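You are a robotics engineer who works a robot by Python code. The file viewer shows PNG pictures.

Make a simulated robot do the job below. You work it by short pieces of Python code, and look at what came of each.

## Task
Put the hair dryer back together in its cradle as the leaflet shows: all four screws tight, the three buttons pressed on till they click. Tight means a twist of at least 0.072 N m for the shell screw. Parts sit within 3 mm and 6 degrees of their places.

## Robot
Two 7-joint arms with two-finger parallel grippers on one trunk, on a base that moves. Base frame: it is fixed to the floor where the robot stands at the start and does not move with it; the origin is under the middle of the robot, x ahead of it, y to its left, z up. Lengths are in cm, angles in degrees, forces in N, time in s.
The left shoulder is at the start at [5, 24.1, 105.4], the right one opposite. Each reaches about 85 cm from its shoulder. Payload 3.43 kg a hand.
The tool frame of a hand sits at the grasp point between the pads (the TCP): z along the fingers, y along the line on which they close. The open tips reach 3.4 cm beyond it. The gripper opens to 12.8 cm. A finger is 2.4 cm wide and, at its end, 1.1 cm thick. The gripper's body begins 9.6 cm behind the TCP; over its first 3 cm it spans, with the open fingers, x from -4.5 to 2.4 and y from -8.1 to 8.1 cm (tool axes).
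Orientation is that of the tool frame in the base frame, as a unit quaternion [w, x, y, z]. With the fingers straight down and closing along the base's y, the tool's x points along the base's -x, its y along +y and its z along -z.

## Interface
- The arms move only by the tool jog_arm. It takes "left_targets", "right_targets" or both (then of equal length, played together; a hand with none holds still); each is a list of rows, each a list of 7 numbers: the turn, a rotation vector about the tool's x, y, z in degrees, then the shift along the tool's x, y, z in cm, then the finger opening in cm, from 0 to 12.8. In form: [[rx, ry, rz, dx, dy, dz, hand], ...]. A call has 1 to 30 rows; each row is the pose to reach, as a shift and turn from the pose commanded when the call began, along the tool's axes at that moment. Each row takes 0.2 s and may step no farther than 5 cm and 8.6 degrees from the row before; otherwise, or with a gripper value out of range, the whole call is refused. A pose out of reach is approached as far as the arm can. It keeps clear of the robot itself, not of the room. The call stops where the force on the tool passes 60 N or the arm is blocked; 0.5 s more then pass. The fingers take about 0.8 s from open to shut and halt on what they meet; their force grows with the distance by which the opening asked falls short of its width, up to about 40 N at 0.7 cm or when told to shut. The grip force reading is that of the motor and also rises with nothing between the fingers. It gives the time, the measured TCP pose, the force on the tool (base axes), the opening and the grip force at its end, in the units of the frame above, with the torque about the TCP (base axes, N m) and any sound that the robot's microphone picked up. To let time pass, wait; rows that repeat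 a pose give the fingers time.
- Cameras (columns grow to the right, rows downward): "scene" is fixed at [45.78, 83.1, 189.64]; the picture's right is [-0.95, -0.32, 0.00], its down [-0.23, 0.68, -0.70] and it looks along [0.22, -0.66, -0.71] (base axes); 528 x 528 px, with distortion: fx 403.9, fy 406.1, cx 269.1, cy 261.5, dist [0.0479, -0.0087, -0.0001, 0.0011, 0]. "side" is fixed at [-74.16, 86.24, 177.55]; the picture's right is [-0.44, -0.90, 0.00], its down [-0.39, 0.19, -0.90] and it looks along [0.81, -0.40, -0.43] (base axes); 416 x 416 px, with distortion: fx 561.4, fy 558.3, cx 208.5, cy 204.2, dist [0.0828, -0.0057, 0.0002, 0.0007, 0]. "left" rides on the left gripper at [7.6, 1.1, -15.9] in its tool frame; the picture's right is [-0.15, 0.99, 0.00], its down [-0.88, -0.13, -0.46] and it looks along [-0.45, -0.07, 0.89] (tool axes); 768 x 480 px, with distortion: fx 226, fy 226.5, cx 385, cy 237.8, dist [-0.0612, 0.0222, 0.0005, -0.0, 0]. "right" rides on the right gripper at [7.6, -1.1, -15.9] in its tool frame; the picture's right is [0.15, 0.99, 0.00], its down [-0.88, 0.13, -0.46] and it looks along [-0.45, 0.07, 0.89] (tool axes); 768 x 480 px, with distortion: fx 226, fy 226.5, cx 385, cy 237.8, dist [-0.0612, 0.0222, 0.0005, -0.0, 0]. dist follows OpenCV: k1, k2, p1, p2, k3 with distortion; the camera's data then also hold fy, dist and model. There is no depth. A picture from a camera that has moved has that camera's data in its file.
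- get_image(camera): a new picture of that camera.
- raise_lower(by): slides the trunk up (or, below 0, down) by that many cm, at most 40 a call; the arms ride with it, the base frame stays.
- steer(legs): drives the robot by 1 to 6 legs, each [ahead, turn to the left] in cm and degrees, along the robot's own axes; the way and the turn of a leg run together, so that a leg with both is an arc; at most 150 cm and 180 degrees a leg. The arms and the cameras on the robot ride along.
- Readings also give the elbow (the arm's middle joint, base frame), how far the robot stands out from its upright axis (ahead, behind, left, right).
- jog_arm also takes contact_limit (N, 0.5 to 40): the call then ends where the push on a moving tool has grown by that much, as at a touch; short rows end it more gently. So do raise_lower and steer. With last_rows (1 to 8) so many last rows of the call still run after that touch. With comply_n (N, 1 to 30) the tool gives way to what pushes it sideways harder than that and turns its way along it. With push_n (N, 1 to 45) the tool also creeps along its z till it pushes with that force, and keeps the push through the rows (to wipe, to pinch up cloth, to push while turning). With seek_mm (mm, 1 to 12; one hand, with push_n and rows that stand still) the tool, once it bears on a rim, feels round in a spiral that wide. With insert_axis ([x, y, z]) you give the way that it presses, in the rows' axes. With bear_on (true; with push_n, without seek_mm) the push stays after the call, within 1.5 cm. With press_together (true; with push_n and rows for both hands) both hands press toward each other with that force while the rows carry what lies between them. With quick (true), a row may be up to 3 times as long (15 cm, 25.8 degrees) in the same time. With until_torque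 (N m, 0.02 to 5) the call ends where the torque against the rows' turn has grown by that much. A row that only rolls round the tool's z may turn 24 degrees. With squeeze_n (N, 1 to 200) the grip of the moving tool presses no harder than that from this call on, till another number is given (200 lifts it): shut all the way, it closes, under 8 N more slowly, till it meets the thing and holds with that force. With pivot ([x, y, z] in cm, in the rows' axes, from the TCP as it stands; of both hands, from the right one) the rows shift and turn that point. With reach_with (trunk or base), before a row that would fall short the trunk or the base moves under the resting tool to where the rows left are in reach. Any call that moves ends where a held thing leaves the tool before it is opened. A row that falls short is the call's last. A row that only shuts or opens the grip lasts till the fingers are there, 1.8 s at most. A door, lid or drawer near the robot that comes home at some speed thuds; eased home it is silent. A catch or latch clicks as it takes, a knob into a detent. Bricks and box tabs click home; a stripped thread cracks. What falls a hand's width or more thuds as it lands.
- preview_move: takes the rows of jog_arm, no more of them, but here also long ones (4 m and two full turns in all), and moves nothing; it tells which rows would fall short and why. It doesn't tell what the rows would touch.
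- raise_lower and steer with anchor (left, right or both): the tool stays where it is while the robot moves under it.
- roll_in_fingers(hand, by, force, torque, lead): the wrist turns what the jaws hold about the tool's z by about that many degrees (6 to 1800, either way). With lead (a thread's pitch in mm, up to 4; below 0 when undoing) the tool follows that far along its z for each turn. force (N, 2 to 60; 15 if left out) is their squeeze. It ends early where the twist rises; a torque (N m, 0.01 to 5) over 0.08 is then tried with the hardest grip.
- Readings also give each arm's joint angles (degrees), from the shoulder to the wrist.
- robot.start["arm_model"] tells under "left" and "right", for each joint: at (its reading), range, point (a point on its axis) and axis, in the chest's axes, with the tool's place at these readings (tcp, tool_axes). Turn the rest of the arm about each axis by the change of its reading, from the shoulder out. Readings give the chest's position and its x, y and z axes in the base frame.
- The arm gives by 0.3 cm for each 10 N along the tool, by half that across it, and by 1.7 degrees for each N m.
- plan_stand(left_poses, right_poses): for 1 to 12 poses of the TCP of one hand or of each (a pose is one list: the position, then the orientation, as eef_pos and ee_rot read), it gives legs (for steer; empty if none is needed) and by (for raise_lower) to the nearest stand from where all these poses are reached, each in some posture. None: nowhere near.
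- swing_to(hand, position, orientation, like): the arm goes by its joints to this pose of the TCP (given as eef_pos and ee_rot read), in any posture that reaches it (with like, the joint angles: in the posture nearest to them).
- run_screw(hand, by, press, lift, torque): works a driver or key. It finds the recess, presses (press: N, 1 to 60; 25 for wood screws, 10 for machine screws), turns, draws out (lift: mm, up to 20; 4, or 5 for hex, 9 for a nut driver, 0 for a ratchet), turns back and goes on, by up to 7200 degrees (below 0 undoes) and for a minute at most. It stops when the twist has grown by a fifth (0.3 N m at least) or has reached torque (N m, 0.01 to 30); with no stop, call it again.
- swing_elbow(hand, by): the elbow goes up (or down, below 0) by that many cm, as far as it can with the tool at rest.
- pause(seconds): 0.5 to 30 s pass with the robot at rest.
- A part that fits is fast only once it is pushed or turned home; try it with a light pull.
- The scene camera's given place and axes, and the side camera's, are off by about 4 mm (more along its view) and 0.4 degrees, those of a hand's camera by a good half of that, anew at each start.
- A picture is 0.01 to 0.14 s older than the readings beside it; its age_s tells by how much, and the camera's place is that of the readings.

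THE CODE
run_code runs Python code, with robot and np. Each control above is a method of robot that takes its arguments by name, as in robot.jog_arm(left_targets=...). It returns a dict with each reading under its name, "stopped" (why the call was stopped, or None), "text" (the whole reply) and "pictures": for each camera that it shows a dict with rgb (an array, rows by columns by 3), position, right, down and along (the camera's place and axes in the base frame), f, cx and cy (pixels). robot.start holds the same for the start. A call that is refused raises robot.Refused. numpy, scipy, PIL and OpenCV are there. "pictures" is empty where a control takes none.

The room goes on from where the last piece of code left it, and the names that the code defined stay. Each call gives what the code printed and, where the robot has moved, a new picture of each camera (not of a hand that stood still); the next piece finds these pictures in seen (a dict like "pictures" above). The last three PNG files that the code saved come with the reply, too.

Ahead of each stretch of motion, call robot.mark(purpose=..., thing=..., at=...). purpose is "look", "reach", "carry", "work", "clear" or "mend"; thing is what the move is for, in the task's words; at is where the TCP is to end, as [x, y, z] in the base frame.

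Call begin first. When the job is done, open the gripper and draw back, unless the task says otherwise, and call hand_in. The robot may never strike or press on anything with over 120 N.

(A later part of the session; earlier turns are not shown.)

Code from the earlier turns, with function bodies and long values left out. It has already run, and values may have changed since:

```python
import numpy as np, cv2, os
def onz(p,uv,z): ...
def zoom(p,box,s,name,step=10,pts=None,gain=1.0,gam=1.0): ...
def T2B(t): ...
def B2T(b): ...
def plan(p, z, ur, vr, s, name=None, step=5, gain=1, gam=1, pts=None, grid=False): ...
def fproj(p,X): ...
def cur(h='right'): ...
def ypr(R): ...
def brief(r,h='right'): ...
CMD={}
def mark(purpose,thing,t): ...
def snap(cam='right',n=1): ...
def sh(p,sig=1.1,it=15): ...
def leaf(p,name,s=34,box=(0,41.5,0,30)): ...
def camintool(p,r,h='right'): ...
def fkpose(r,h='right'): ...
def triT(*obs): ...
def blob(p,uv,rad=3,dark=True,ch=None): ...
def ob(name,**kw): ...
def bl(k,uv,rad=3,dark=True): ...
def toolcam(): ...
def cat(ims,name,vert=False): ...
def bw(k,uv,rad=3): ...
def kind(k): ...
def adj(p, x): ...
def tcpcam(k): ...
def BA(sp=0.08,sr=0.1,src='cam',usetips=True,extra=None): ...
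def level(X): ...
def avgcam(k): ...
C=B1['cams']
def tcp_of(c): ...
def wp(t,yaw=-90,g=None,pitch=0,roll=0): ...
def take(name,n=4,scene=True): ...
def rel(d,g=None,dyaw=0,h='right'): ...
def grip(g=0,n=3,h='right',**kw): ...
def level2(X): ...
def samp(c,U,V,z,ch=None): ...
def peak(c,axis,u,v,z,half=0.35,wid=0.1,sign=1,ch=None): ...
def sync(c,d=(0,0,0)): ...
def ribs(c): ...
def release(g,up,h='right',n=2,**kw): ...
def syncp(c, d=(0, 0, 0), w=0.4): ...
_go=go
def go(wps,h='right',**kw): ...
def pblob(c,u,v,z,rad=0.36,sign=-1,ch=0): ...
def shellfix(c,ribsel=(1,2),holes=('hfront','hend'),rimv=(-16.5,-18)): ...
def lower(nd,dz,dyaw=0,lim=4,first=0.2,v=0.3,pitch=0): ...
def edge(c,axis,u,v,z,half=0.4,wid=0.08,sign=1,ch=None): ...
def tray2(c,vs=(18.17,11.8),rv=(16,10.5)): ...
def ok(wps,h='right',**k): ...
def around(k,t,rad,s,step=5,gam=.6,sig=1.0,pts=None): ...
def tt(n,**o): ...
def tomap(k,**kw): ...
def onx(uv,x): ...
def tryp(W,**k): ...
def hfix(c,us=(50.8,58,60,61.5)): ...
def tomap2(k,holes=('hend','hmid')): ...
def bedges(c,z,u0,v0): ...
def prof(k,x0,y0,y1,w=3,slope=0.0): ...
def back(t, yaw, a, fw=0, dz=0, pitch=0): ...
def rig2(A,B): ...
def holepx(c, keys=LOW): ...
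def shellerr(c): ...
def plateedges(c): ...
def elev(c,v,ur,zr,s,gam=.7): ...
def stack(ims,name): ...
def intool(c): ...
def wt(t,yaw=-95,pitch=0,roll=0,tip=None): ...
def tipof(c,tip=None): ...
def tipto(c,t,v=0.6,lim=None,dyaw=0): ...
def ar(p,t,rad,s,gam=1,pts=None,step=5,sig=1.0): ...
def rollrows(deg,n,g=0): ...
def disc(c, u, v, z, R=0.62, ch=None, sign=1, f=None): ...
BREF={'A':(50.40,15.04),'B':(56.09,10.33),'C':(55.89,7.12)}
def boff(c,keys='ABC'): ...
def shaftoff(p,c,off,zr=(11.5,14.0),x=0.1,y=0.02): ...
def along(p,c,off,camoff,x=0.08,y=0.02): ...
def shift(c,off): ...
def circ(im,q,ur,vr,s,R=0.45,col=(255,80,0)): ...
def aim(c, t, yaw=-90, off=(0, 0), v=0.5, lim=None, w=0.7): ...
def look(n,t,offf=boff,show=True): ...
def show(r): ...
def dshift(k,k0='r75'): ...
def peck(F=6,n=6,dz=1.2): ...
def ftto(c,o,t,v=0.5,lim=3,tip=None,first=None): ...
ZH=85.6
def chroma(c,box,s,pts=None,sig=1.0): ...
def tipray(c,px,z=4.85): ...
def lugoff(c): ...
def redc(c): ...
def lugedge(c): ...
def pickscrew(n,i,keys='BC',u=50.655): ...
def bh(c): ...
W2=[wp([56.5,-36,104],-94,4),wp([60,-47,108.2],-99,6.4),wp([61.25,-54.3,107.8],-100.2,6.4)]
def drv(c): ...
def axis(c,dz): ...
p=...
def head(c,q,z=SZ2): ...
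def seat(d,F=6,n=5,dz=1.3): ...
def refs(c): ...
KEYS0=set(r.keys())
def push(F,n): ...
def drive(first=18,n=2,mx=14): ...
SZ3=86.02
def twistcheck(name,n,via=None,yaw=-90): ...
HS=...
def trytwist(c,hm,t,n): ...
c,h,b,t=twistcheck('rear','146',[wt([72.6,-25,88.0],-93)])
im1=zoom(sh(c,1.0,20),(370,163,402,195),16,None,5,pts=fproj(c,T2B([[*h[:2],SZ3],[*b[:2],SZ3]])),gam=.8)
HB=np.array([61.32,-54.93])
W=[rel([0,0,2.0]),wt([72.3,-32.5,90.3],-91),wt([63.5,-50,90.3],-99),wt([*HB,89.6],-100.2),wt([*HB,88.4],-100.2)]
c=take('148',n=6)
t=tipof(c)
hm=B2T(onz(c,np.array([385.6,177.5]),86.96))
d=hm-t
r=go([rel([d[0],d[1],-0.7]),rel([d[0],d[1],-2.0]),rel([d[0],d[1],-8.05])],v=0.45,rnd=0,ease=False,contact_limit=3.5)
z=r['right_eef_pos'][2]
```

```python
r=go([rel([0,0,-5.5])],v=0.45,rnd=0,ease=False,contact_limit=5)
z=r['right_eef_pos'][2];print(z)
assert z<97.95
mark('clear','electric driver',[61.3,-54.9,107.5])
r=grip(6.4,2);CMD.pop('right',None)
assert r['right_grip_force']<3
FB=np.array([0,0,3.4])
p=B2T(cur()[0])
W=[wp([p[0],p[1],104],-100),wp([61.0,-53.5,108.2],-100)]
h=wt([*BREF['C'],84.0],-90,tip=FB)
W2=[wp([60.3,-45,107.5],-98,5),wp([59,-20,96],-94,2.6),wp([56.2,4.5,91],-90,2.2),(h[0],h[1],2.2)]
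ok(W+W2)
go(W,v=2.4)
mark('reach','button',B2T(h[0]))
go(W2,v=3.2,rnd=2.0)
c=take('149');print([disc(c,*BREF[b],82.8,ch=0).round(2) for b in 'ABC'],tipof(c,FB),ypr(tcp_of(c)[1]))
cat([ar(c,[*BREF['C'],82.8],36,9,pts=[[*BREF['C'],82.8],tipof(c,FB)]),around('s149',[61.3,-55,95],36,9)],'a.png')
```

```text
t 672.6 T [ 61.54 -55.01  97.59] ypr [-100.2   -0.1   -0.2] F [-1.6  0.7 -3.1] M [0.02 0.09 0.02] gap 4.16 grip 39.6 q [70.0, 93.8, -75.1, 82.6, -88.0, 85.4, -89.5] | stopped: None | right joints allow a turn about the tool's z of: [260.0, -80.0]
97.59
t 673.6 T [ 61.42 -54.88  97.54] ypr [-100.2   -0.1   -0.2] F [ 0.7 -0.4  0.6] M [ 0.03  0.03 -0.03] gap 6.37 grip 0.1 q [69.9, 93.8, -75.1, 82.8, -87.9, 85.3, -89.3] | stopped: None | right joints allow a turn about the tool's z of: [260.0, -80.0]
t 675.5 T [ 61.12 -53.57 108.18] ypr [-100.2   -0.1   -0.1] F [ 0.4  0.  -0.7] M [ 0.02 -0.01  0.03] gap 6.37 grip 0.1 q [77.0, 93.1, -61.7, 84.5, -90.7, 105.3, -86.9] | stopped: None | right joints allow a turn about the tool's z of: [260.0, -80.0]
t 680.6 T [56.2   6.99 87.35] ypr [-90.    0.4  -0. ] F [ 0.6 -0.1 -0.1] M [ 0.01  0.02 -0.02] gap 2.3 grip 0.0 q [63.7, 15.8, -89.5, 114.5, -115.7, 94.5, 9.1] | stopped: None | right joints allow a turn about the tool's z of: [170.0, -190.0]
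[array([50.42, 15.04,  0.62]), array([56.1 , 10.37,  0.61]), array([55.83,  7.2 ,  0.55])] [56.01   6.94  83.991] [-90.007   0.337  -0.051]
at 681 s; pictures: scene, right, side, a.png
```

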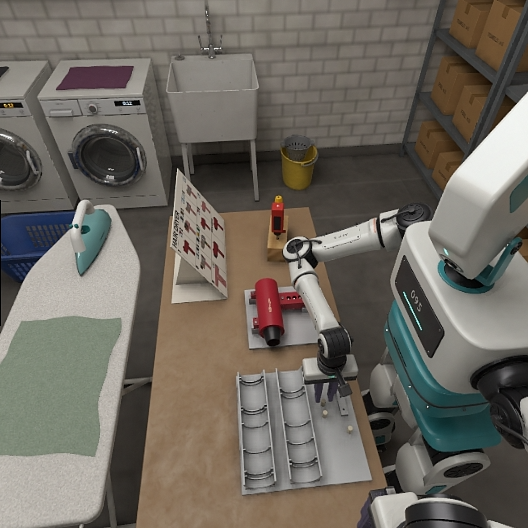

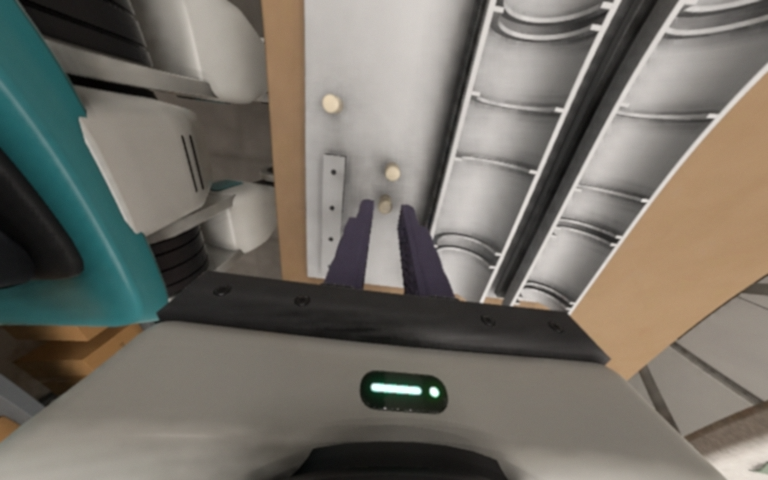

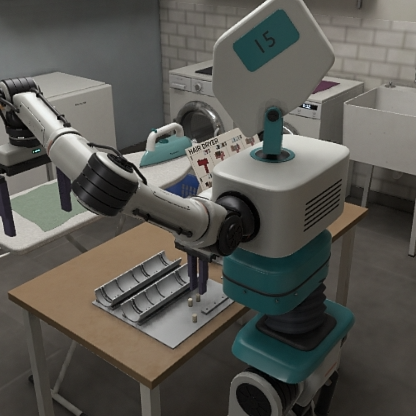

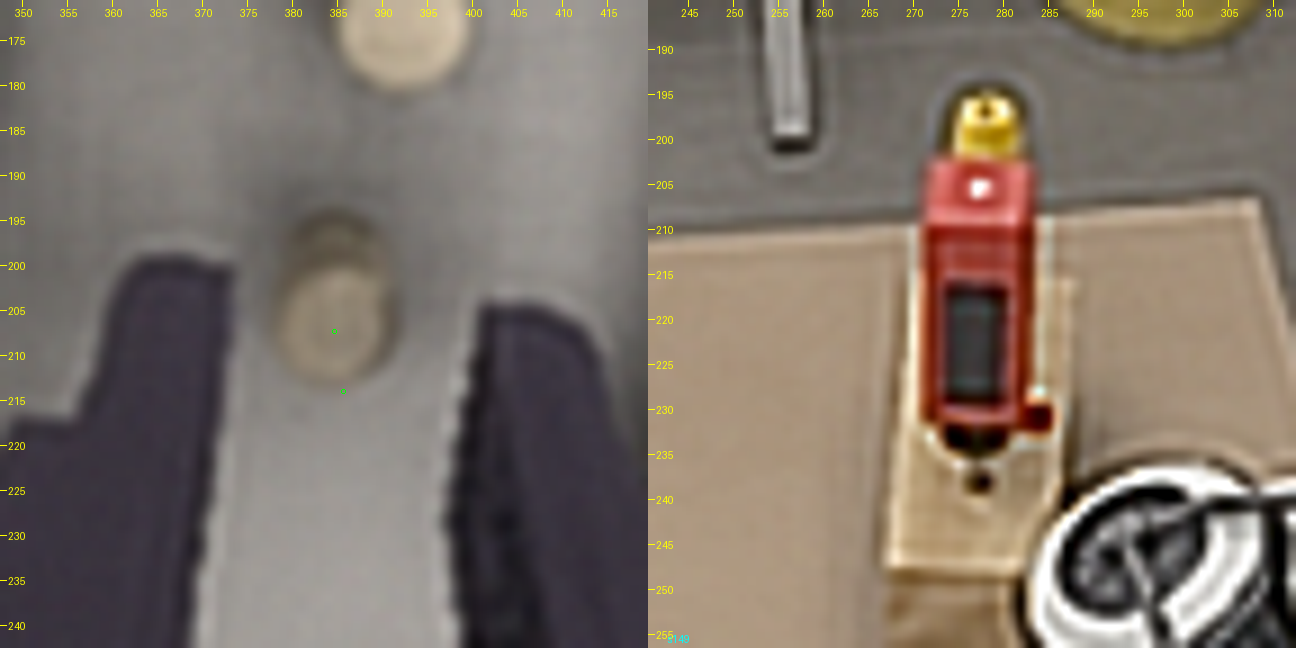

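```python
def pickbutton(n,b,keys):
    c=C['r'+n];o=boff(c,keys);tg=np.array([*BREF[b],82.08])
    r=ftto(c,o,tg,tip=FB,v=0.6,first=0.6)
    c=take(n+'b');o=boff(c,keys);ft=tipof(c,FB)-[*o,0];print('at',(ft-tg).round(2))
    if abs(ft[0]-tg[0])>0.16 or abs(ft[1]-tg[1])>0.22 or abs(ft[2]-tg[2])>0.17:
        r=ftto(c,o,tg,v=0.2,tip=FB);c=take(n+'b');o=boff(c,keys);ft=tipof(c,FB)-[*o,0];print('at',(ft-tg).round(2))
    r=grip(0,2,squeeze_n=30)
    assert 1.0<r['right_finger_gap']<1.35
    c=take(n+'c',n=6);o=boff(c,keys);P,R=tcp_of(c);P=P-T2B([*o,0])
    bt=R.T@(T2B([*BREF[b],80.47])-P);print('bottom in tool',bt.round(2))
    return bt
BB=pickbutton('149','C','AB');BB[1]=0
BHs=[np.array([57.07,-27.38]),np.array([58.96,-27.39]),np.array([60.86,-27.40])]
W=[rel([0,0,3.5]),wt([56.3,3,86],-100,tip=BB),wt([57.5,-18,88.6],-160,tip=BB),wt([*BHs[0],88.2],-180,tip=BB),wt([*BHs[0],86.7],-180,tip=BB)]
ok(W)
mark('carry','button',B2T(W[-1][0]))
go(W[:1],v=1.2,show=False)
c=take('150',n=6)
go(W[1:],v=2.6,w=7,rnd=1.0)
c=take('151',n=8);t=tipof(c,BB);print(t.round(2),ypr(tcp_of(c)[1]))
print([disc(c,*q,ZH,R=0.68,ch=0,sign=-1).round(2) for q in BHs],head(c,HS['mid'],SZ3).round(2))
pp=fproj(c,T2B([[*BHs[0],ZH],t,t+[0,0,2.33]]))
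cat([zoom(sh(c,1.0,20),(364,160,408,228),13,None,5,pts=pp,gam=.7),zoom(sh(C['r150'],1.0,20),(364,160,408,228),13,None,5,pts=pp[1:],gam=.8)],'a.png')
```

```text
t 682.1 T [55.96  7.28 85.41] ypr [-90.    0.3  -0.1] F [-0.5  0.2  0. ] M [ 0.01 -0.04 -0.01] gap 2.3 grip 0.0 q [62.1, 15.3, -91.4, 112.7, -118.2, 92.5, 8.5] | stopped: None | right joints allow a turn about the tool's z of: [180.0, -190.0]
at [-0.05  0.15 -0.02]
t 683.5 T [55.98  7.27 85.41] ypr [-89.9   0.3  -0.1] F [-0.3 -0.3  0.2] M [-0.03 -0.02  0.  ] gap 1.14 grip 25.1 q [62.1, 15.4, -91.4, 112.6, -118.2, 92.4, 8.5] | stopped: None | right joints allow a turn about the tool's z of: [180.0, -190.0]
bottom in tool [-0.12  0.01  4.99]
t 688.8 T [ 57.44 -27.4   91.47] ypr [179.7  -0.1  -0.1] F [-0.2 -0.1 -0.4] M [ 0.03 -0.01  0.01] gap 1.16 grip 24.5 q [52.7, 86.0, -69.3, 131.2, -103.0, 79.2, 47.5] | stopped: None | right joints allow a turn about the tool's z of: [120.0, -220.0]
[ 57.26 -27.39  86.57] [179.799  -0.14   -0.041]
[array([ 56.93, -27.38,   0.88]), array([ 59.  , -27.39,   0.68]), array([ 60.89, -27.39,   0.69])] [ 62.95 -27.37   0.42]
at 689 s; pictures: scene, right, side, a.png
```

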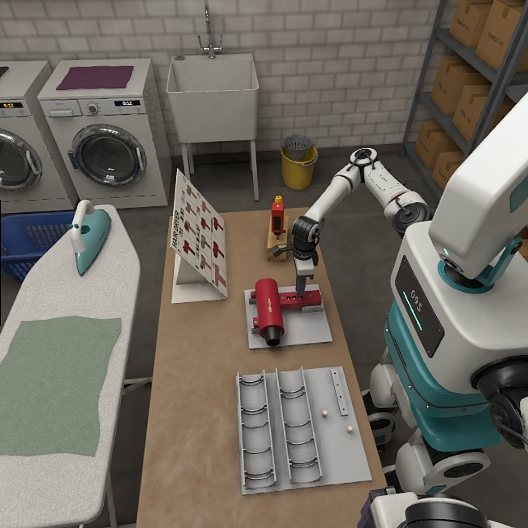

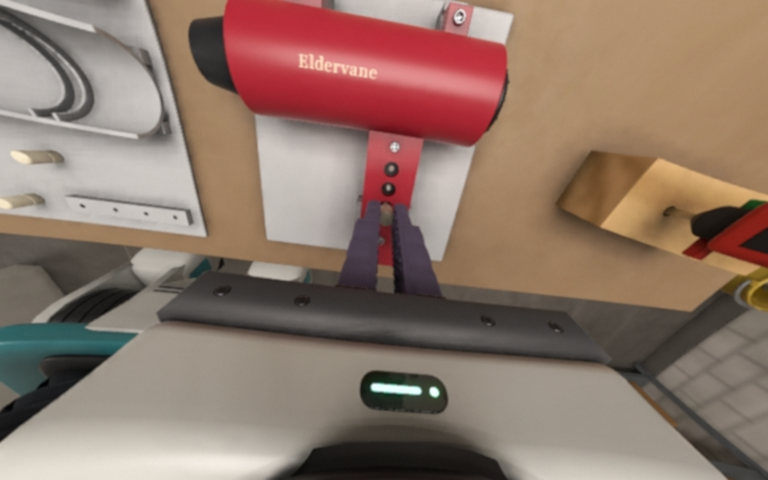

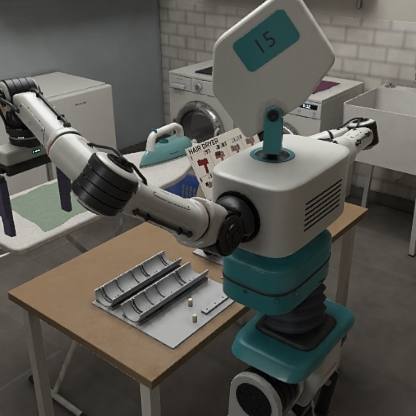

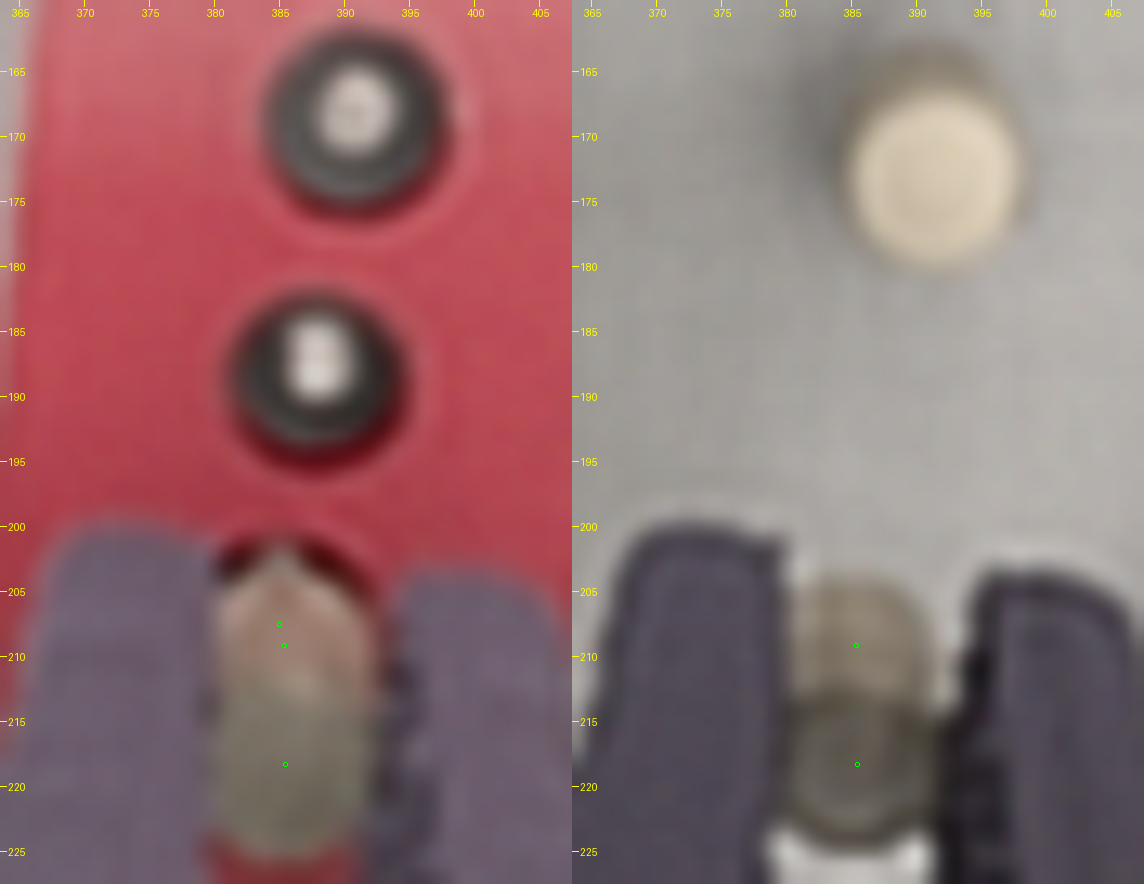

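```python
import inspect
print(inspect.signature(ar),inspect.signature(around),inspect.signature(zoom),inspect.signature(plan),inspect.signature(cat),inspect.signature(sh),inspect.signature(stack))
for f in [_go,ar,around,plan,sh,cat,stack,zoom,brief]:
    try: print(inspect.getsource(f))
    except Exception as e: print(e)
from PIL import Image
Image.fromarray(np.clip(C['r151']['rgb'],0,255).astype(np.uint8)).save('a.png')
```

```text
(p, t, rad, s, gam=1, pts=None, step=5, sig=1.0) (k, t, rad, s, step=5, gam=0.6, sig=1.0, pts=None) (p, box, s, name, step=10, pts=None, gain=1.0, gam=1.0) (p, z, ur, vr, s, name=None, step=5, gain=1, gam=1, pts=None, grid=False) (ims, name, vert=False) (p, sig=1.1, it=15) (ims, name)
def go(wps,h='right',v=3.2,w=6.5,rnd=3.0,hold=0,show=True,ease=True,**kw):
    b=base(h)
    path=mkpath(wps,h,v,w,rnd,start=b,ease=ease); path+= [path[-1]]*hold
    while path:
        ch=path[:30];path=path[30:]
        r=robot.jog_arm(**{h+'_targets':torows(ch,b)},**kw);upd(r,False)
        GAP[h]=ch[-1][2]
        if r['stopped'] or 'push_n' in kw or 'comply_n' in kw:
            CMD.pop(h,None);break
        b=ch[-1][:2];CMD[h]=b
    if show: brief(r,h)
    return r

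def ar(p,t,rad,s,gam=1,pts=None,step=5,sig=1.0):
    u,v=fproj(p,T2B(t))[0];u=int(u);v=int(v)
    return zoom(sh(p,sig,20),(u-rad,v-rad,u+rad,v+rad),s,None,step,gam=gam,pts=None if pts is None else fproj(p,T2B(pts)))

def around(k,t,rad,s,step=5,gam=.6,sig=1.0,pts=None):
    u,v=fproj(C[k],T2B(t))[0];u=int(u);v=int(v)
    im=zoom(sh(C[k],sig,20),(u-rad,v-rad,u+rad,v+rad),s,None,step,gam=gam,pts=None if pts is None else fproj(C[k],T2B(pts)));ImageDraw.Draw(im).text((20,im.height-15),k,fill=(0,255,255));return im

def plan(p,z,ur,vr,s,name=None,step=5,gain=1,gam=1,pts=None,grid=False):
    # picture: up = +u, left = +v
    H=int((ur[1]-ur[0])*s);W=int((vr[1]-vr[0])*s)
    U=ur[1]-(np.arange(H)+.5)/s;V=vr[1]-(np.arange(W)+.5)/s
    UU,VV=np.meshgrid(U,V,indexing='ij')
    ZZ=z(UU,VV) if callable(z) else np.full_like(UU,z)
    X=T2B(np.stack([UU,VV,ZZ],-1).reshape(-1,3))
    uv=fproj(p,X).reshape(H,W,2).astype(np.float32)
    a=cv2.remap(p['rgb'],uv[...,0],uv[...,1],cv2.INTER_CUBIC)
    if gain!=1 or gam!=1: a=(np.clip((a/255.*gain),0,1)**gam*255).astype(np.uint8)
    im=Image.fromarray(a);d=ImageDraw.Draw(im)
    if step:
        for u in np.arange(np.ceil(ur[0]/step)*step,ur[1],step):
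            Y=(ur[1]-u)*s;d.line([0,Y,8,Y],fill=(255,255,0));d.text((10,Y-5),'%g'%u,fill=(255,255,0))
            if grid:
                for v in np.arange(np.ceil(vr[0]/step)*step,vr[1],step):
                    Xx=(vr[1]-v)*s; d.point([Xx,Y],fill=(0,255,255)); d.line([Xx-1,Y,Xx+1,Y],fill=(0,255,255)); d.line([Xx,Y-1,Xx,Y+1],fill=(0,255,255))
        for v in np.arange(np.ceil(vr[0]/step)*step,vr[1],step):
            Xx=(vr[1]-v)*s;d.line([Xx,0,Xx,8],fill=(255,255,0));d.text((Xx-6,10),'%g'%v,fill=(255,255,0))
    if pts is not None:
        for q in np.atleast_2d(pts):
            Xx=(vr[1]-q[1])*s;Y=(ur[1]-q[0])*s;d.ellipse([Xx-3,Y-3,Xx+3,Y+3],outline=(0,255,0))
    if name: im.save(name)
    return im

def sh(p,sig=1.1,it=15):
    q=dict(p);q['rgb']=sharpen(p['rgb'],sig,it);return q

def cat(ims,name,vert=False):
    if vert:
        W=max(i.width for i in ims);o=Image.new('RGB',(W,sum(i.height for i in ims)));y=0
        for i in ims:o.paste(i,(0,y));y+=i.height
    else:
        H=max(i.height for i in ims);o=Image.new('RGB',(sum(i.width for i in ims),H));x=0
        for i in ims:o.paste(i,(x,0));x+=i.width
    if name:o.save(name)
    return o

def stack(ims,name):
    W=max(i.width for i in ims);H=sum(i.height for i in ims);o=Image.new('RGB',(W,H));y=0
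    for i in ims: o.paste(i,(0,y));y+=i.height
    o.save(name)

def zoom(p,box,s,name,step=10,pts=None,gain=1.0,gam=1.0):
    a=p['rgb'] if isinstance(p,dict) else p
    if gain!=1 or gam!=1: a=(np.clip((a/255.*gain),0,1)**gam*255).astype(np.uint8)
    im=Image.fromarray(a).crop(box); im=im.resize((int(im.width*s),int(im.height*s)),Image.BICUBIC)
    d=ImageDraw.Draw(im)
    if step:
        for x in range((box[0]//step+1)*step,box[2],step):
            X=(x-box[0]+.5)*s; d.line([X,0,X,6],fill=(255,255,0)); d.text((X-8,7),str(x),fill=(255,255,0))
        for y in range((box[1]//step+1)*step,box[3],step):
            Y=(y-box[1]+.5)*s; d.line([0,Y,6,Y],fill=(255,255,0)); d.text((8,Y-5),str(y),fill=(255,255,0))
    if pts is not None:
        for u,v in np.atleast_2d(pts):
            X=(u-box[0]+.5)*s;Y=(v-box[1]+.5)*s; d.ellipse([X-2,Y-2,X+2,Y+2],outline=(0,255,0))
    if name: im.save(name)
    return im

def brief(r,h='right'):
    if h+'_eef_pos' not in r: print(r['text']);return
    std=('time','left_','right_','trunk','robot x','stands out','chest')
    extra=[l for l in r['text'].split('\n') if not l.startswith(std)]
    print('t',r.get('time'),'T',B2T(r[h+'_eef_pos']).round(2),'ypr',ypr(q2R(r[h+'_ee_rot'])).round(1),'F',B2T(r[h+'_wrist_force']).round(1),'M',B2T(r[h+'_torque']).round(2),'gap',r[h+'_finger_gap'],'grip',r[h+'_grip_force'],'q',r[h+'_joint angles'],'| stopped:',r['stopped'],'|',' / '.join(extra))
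at 689 s; pictures: a.png
```

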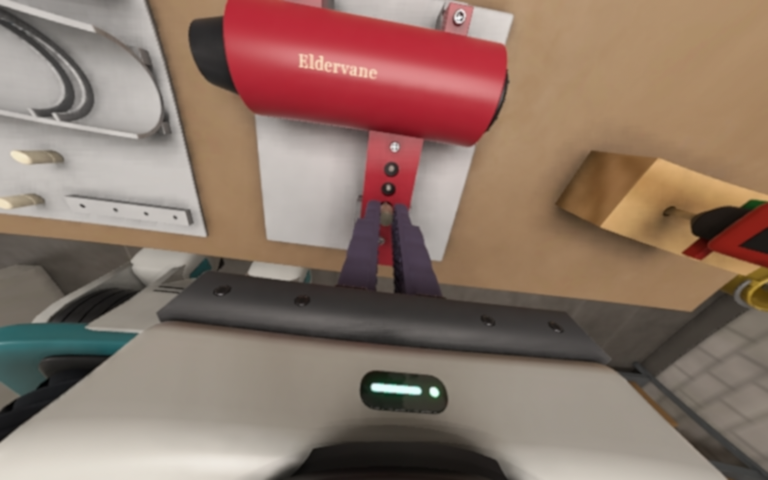

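```python
c=C['r151']
t=tipof(c,BB);print(t)
tg=np.array([57.11,-27.39,85.15])
d=tg-t
r=go([rel([d[0]-0.02,d[1],-0.45]),rel([d[0],d[1],d[2]])],v=0.3,rnd=0,contact_limit=4)
print({k:r[k] for k in r if k not in KEYS0})
c=take('152');t=tipof(c,BB);print(t)
for u in (58.95,60.85): print(disc(c,u,-27.4,ZH,R=0.68,ch=0,sign=-1))
cat([ar(c,[58,-27.4,85.6],45,8,gam=0.7)],'a.png')
```

```text
[ 57.262 -27.391  86.569]
t 690.6 T [ 57.11 -27.48  90.19] ypr [180.   -0.2   0. ] F [ 0.6 -0.5 -0.5] M [-0.01  0.   -0.03] gap 1.16 grip 24.6 q [51.0, 85.8, -70.5, 130.7, -105.1, 77.1, 47.6] | stopped: None | right joints allow a turn about the tool's z of: [120.0, -220.0]
{}
[ 57.037 -27.483  85.218]
[ 58.952 -27.4     0.681]
[ 60.849 -27.414   0.694]
at 691 s; pictures: scene, right, side, a.png
```

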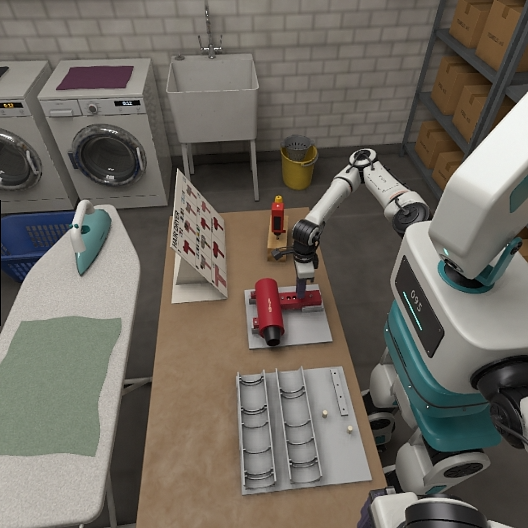

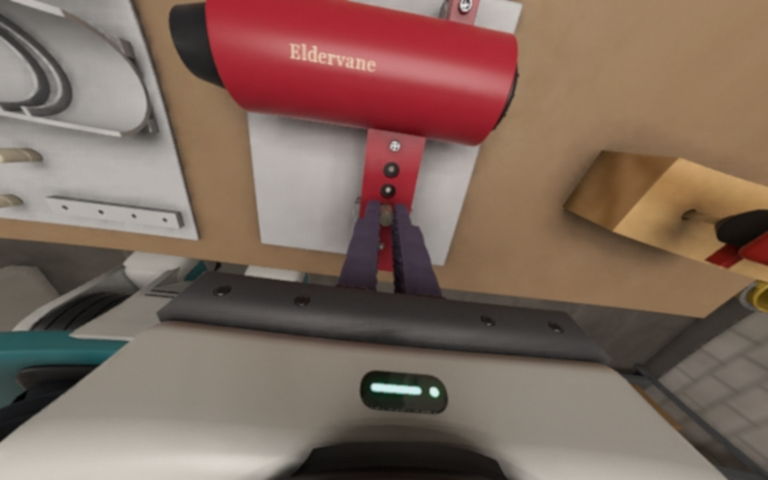

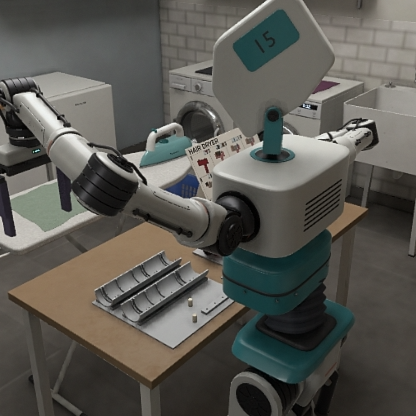

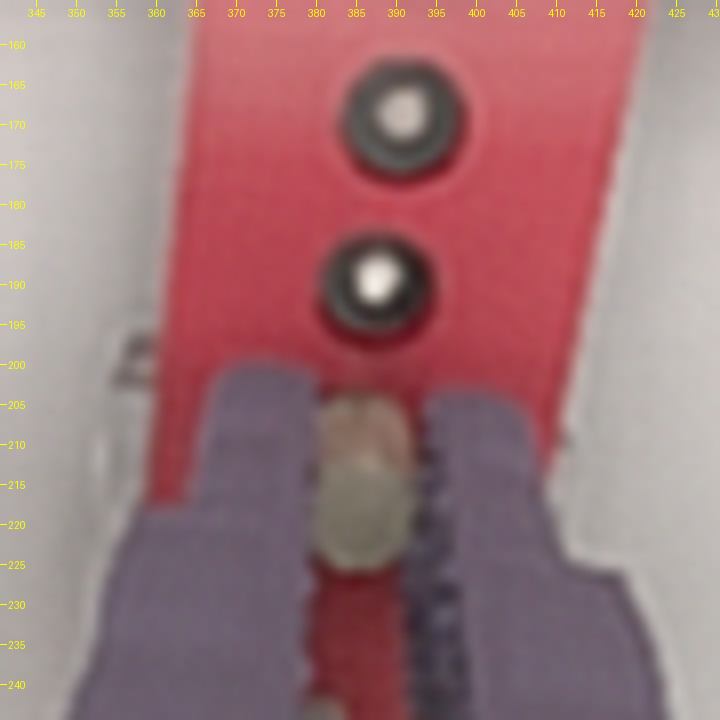

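```python
mark('work','first button',[57.1,-27.4,89.4])
r=go([rel([0.02,0.04,-0.9])],v=0.15,rnd=0,contact_limit=14,ease=False)
print({k:r[k] for k in r if k not in KEYS0});show(r)
c=take('153');t=tipof(c,BB);print(t)
cat([ar(c,[58,-27.4,85.6],45,8,gam=0.7)],'a.png')
```

```text
t 692.5 T [ 57.03 -27.35  89.26] ypr [180.   -0.2   0.2] F [-0.5  1.4  2.1] M [-0.01  0.   -0.03] gap 1.16 grip 24.0 q [50.0, 85.1, -71.2, 130.1, -106.5, 76.1, 47.9] | stopped: None | right joints allow a turn about the tool's z of: [120.0, -220.0] / heard: snap
{'heard': 'snap'}
['time: 692.5', 'right_eef_pos: [63.24, -1.24, 89.26]', 'right_ee_rot: [0.001, 0.977, 0.212, 0.002]', 'right_wrist_force: [-1.0, 1.1, 2.1]', 'right_torque: [-0.01, 0.0, -0.03]', 'right_finger_gap: 1.16', 'right_grip_force: 24.0', 'right_joint angles: [50.0, 85.1, -71.2, 130.1, -106.5, 76.1, 47.9]', 'heard: snap']
[ 56.929 -27.367  84.339]
at 692 s; pictures: scene, right, side, a.png
```

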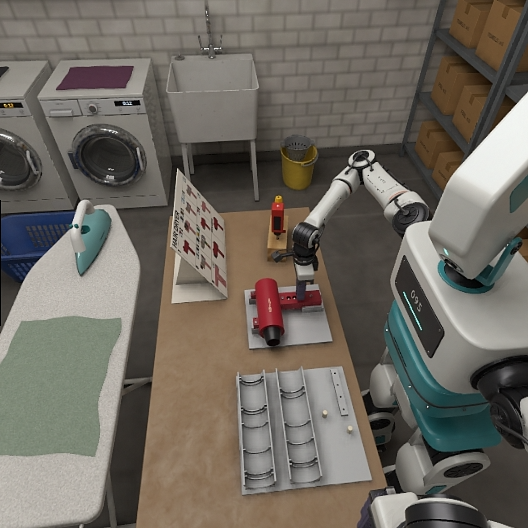

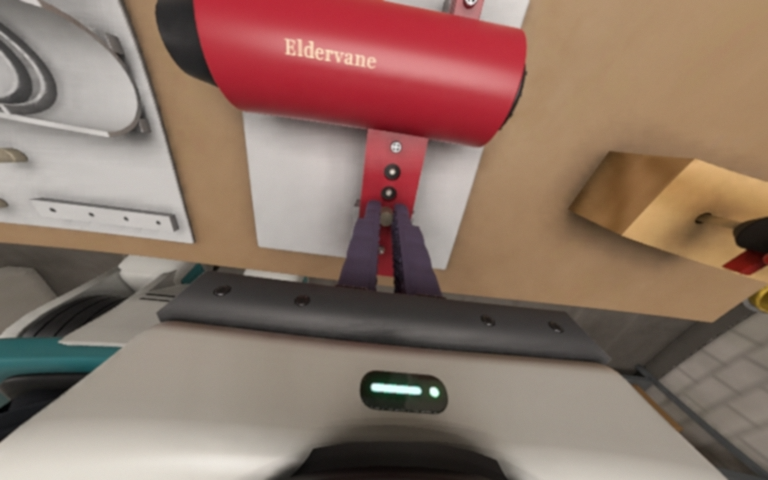

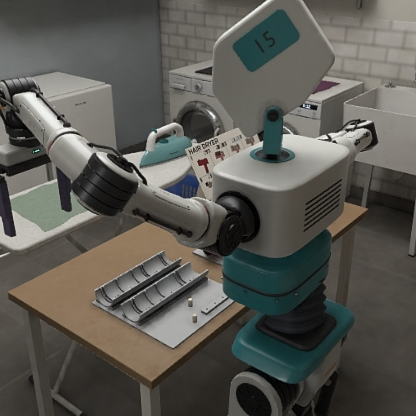

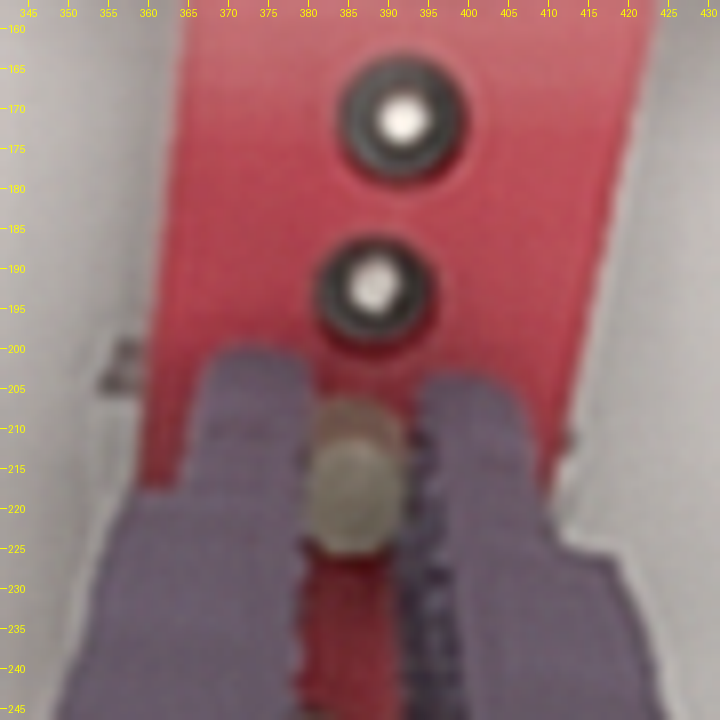

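```python
r=go([rel([0,0,0.22])],v=0.1,rnd=0,contact_limit=5,ease=False,hold=1)
print({k:r[k] for k in r if k not in KEYS0});show(r)
c=take('154');t=tipof(c,BB);print(t)
cat([ar(c,[58,-27.4,85.6],45,8,gam=0.7)],'a.png')
```

```text
t 693.4 T [ 57.05 -27.46  89.42] ypr [180.   -0.2   0. ] F [-0.3 -0.3 -0.5] M [0. 0. 0.] gap 1.16 grip 24.6 q [50.1, 85.2, -71.0, 130.2, -106.3, 76.2, 47.9] | stopped: None | right joints allow a turn about the tool's z of: [120.0, -220.0]
{}
['time: 693.4', 'right_eef_pos: [63.3, -1.33, 89.42]', 'right_ee_rot: [0.0, 0.977, 0.212, 0.002]', 'right_wrist_force: [-0.2, -0.4, -0.5]', 'right_torque: [0.0, 0.0, 0.0]', 'right_finger_gap: 1.16', 'right_grip_force: 24.6', 'right_joint angles: [50.1, 85.2, -71.0, 130.2, -106.3, 76.2, 47.9]']
[ 57.007 -27.393  84.46 ]
at 693 s; pictures: scene, side, a.png
```

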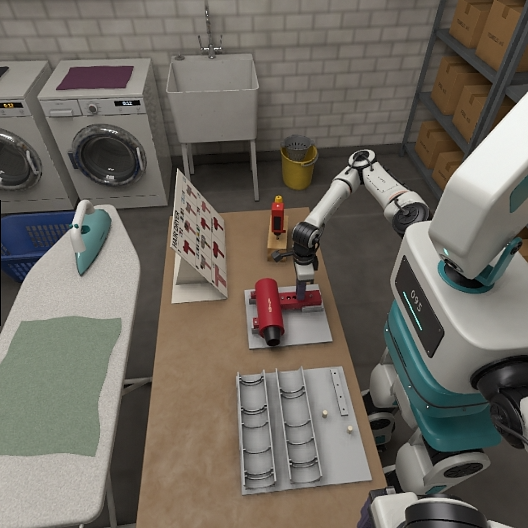

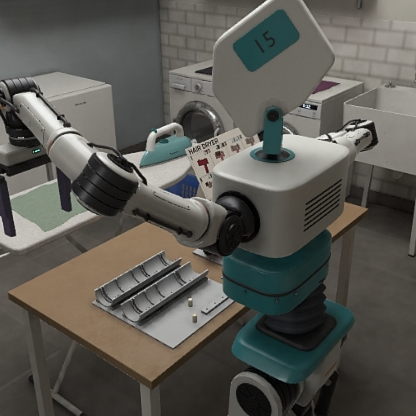

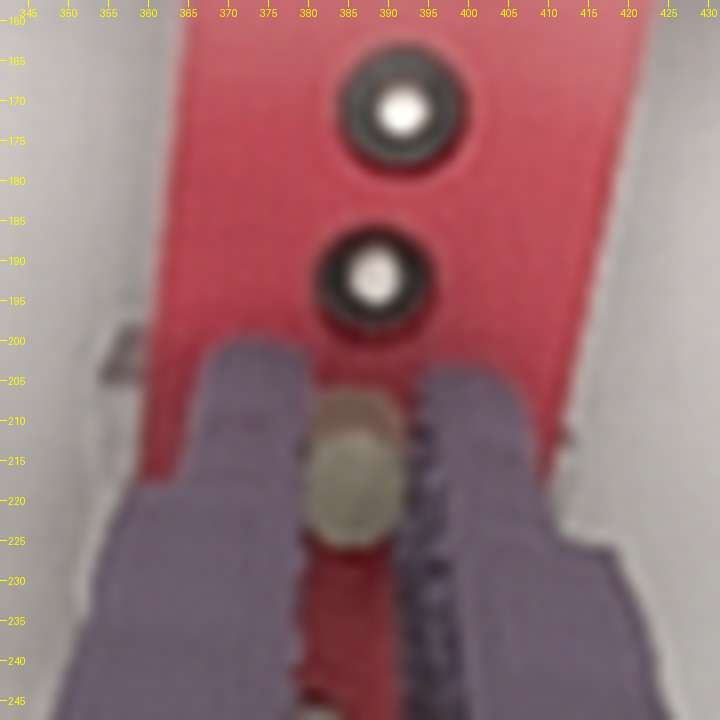

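```python
r=go([rel([0,0,0.17])],v=0.1,rnd=0,contact_limit=4,ease=False,hold=1)
print({k:r[k] for k in r if k not in KEYS0});show(r)
c=take('155');t=tipof(c,BB);print(t)
cat([ar(C['r'+k],[58,-27.4,85.6],40,6,gam=0.7) for k in ('153','154','155')],'a.png')
```

```text
t 694.2 T [ 57.21 -27.46  89.66] ypr [180.   -0.2   0. ] F [ 0.2 -0.5  0.3] M [0.03 0.03 0.01] gap 1.16 grip 24.8 q [50.3, 85.3, -70.8, 130.3, -106.0, 76.5, 47.8] | stopped: None | right joints allow a turn about the tool's z of: [120.0, -220.0]
{}
['time: 694.2', 'right_eef_pos: [63.45, -1.26, 89.66]', 'right_ee_rot: [0.0, 0.977, 0.212, 0.002]', 'right_wrist_force: [0.4, -0.4, 0.3]', 'right_torque: [0.01, 0.04, 0.01]', 'right_finger_gap: 1.16', 'right_grip_force: 24.8', 'right_joint angles: [50.3, 85.3, -70.8, 130.3, -106.0, 76.5, 47.8]']
[ 57.025 -27.368  84.648]
at 694 s; pictures: scene, side, a.png
```

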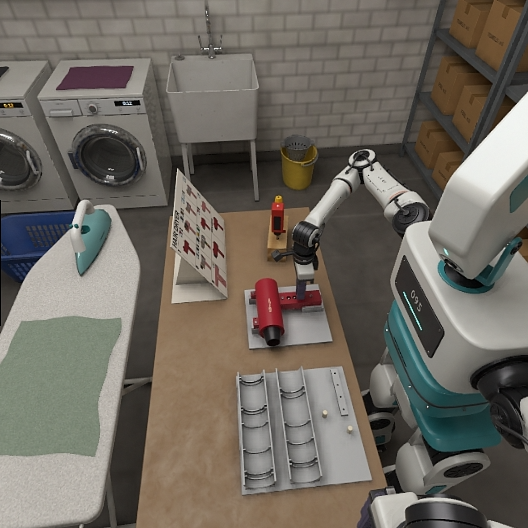

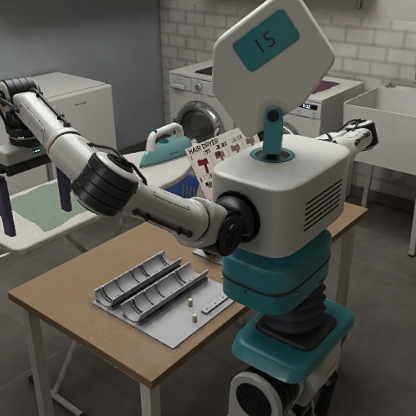

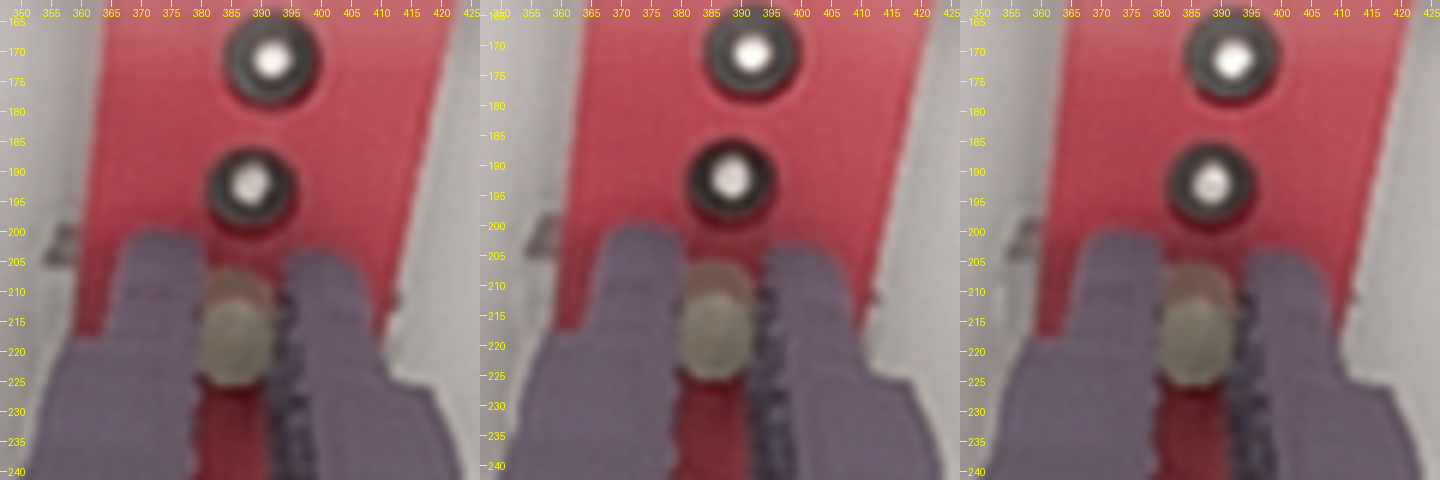

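```python
def pinoff(c):
    out=[]
    for u in (58.95,60.85):
        h=disc(c,u,-27.4,ZH,R=0.68,ch=0,sign=-1)
        g=np.linspace(-0.5,0.5,51);U,V=np.meshgrid(h[0]+g,h[1]+g,indexing='ij')
        w=samp(c,U,V,ZH,1).astype(float);m=(U-h[0])**2+(V-h[1])**2<0.5**2
        lo=np.percentile(w[m],25);e=np.clip(w-(lo+0.35*(w[m].max()-lo)),0,None)*m
        p=np.array([(e*U).sum(),(e*V).sum()])/e.sum()
        cp=B2T(c['position'])
        # apparent offset along u -> depth of pin top below flange
        dep=(p[0]-h[0])*(cp[2]-ZH)/(cp[0]-p[0])
        out.append((h.round(2),(p-h[:2]).round(3),round(dep,2)))
    return out
for k in ('151','152','153','154','155'): print(k,B2T(C['r'+k]['position']).round(2),pinoff(C['r'+k]))
cat([plan(sh(C['r'+k]),ZH,(55.5,62.5),(-29,-25.8),90,step=1,gam=0.7) for k in ('151','152','153','154','155')],'a.png')
```

```text
151 [ 64.72 -26.27 107.23] [(array([ 59.  , -27.39,   0.68]), array([0.161, 0.018]), np.float64(0.63)), (array([ 60.89, -27.39,   0.69]), array([0.11 , 0.014]), np.float64(0.64))]
152 [ 64.47 -26.32 105.88] [(array([ 58.95, -27.4 ,   0.68]), array([0.129, 0.015]), np.float64(0.48)), (array([ 60.85, -27.41,   0.69]), array([0.106, 0.02 ]), np.float64(0.61))]
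153 [ 64.38 -26.16 104.99] [(array([ 58.85, -27.34,   0.69]), array([0.109, 0.025]), np.float64(0.39)), (array([ 60.75, -27.34,   0.7 ]), array([ 0.032, -0.002]), np.float64(0.17))]
154 [ 64.45 -26.23 105.12] [(array([ 58.93, -27.37,   0.67]), array([ 0.072, -0.001]), np.float64(0.26)), (array([ 60.83, -27.38,   0.7 ]), array([0.002, 0.001]), np.float64(0.01))]
155 [ 64.46 -26.21 105.31] [(array([ 58.93, -27.36,   0.69]), array([ 0.06 , -0.002]), np.float64(0.22)), (array([ 60.84, -27.36,   0.69]), array([-0.024, -0.02 ]), np.float64(-0.13))]
at 694 s; pictures: a.png
```

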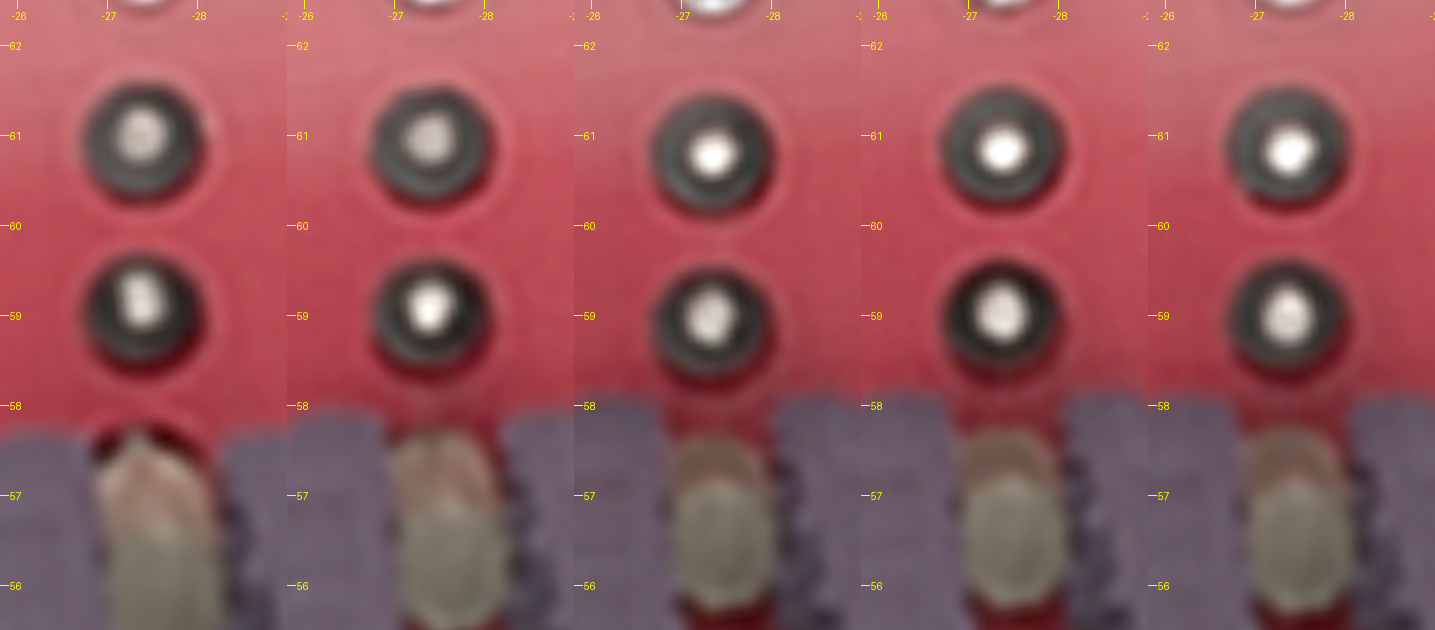

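```python
r=go([rel([0,0,-0.34])],v=0.15,rnd=0,contact_limit=4,ease=False)
print({k:r[k] for k in r if k not in KEYS0})
c=take('156');t=tipof(c,BB);print(t,pinoff(c))
mark('clear','first button',[57.1,-27.4,93])
r=grip(2.2,2);CMD.pop('right',None)
c=take('157');t=tipof(c,BB);print(t,pinoff(c))
cat([plan(sh(C['r'+k]),ZH,(55.5,62.5),(-29,-25.8),90,step=1,gam=0.7) for k in ('151','153','155','156','157')],'a.png')
```

```text
t 695.2 T [ 57.24 -27.45  89.31] ypr [180.   -0.1   0.1] F [-0.4 -0.1  0.3] M [ 0.    0.   -0.04] gap 1.16 grip 24.2 q [50.0, 85.1, -71.1, 130.1, -106.4, 76.1, 47.8] | stopped: None | right joints allow a turn about the tool's z of: [120.0, -220.0]
{}
[ 57.025 -27.454  84.384] [(array([ 58.94, -27.42,   0.69]), array([0.092, 0.008]), np.float64(0.33)), (array([ 60.84, -27.43,   0.7 ]), array([ 0.029, -0.005]), np.float64(0.16))]
t 696.2 T [ 57.23 -27.44  89.3 ] ypr [180.   -0.1   0.1] F [ 0.   0.5 -0.1] M [-0.01 -0.   -0.01] gap 2.23 grip 0.1 q [50.0, 85.1, -71.1, 130.1, -106.4, 76.1, 47.8] | stopped: None | right joints allow a turn about the tool's z of: [120.0, -220.0]
[ 57.015 -27.45   84.375] [(array([ 58.93, -27.42,   0.69]), array([0.112, 0.02 ]), np.float64(0.4)), (array([ 60.84, -27.42,   0.69]), array([0.055, 0.011]), np.float64(0.3))]
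at 696 s; pictures: scene, right, side, a.png
```

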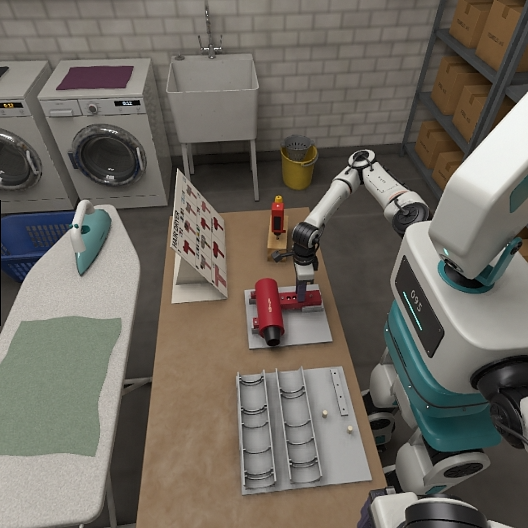

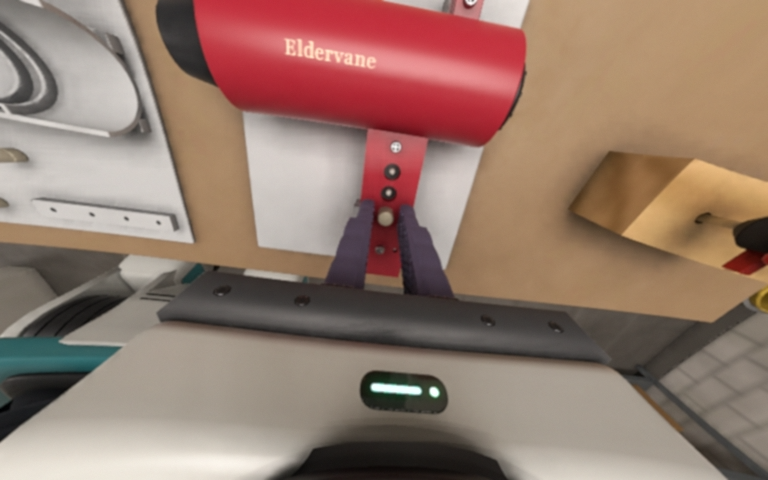

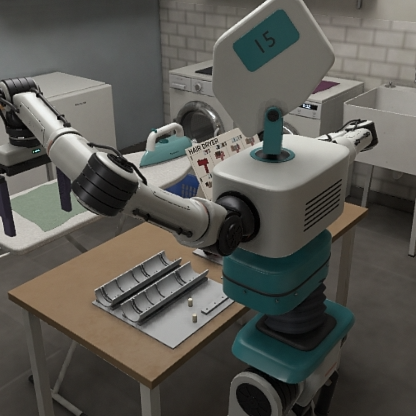

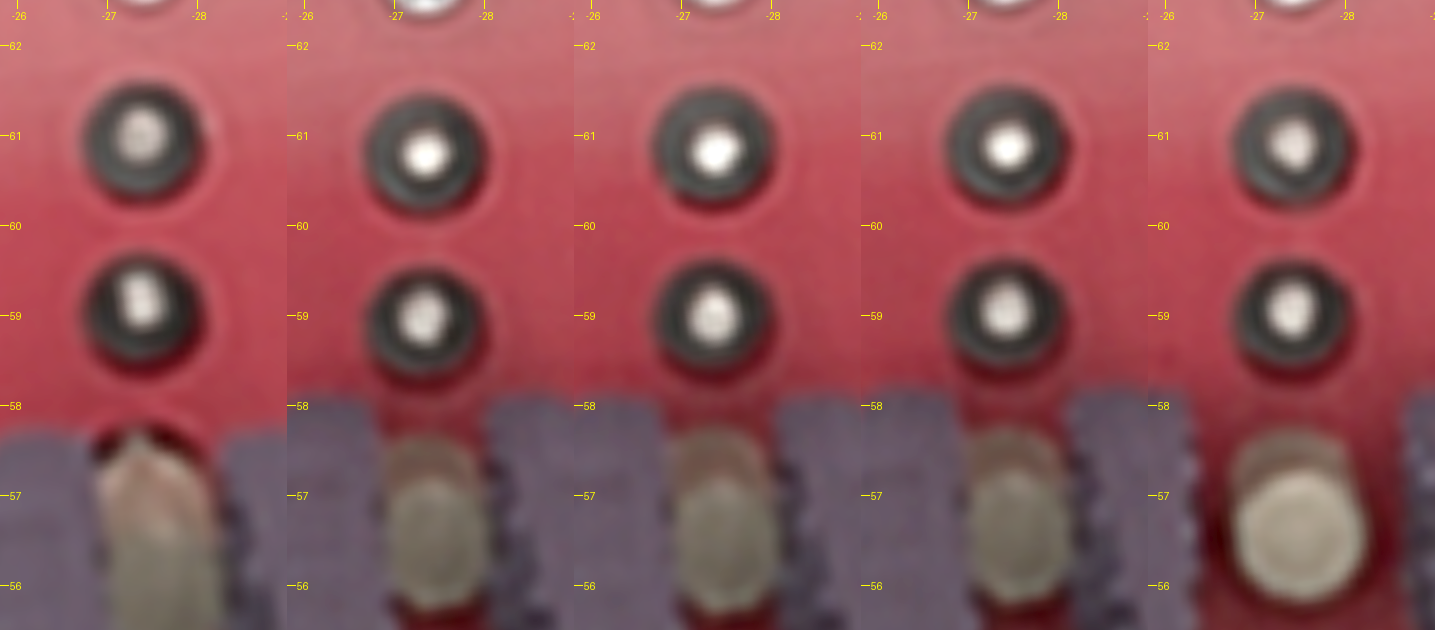

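```python
mark('reach','second button',[*BREF['B'],85.5])
W=[rel([0,0,2.6],g=2.2),wt([57.3,-18,88.8],-160,tip=FB),wt([56.3,3,86.2],-98,tip=FB),wt([*BREF['B'],85.0],-90,tip=FB),wt([*BREF['B'],84.0],-90,tip=FB)]
print(ok(W))
r=go(W,v=2.6,rnd=2.0)
c=take('158');o=boff(c,'AB');print(o,tipof(c,FB)-[*o,0],[disc(c,*BREF[b],82.8,ch=0) for b in 'AB'])
cat([ar(c,[54,12,82],90,4,gam=0.8)],'a.png')
```

```text
None
t 700.7 T [55.99 10.52 87.43] ypr [-89.8  -0.1   0.2] F [-0.1 -0.  -0.3] M [0.02 0.01 0.01] gap 2.23 grip 0.0 q [63.6, 9.3, -89.4, 109.2, -116.1, 94.9, 9.9] | stopped: None | right joints allow a turn about the tool's z of: [170.0, -190.0]
[-0.068  0.064] [56.01  10.432 84.065] [array([50.372, 15.083,  0.609]), array([55.982, 10.416,  0.476])]
at 701 s; pictures: scene, right, side, a.png
```

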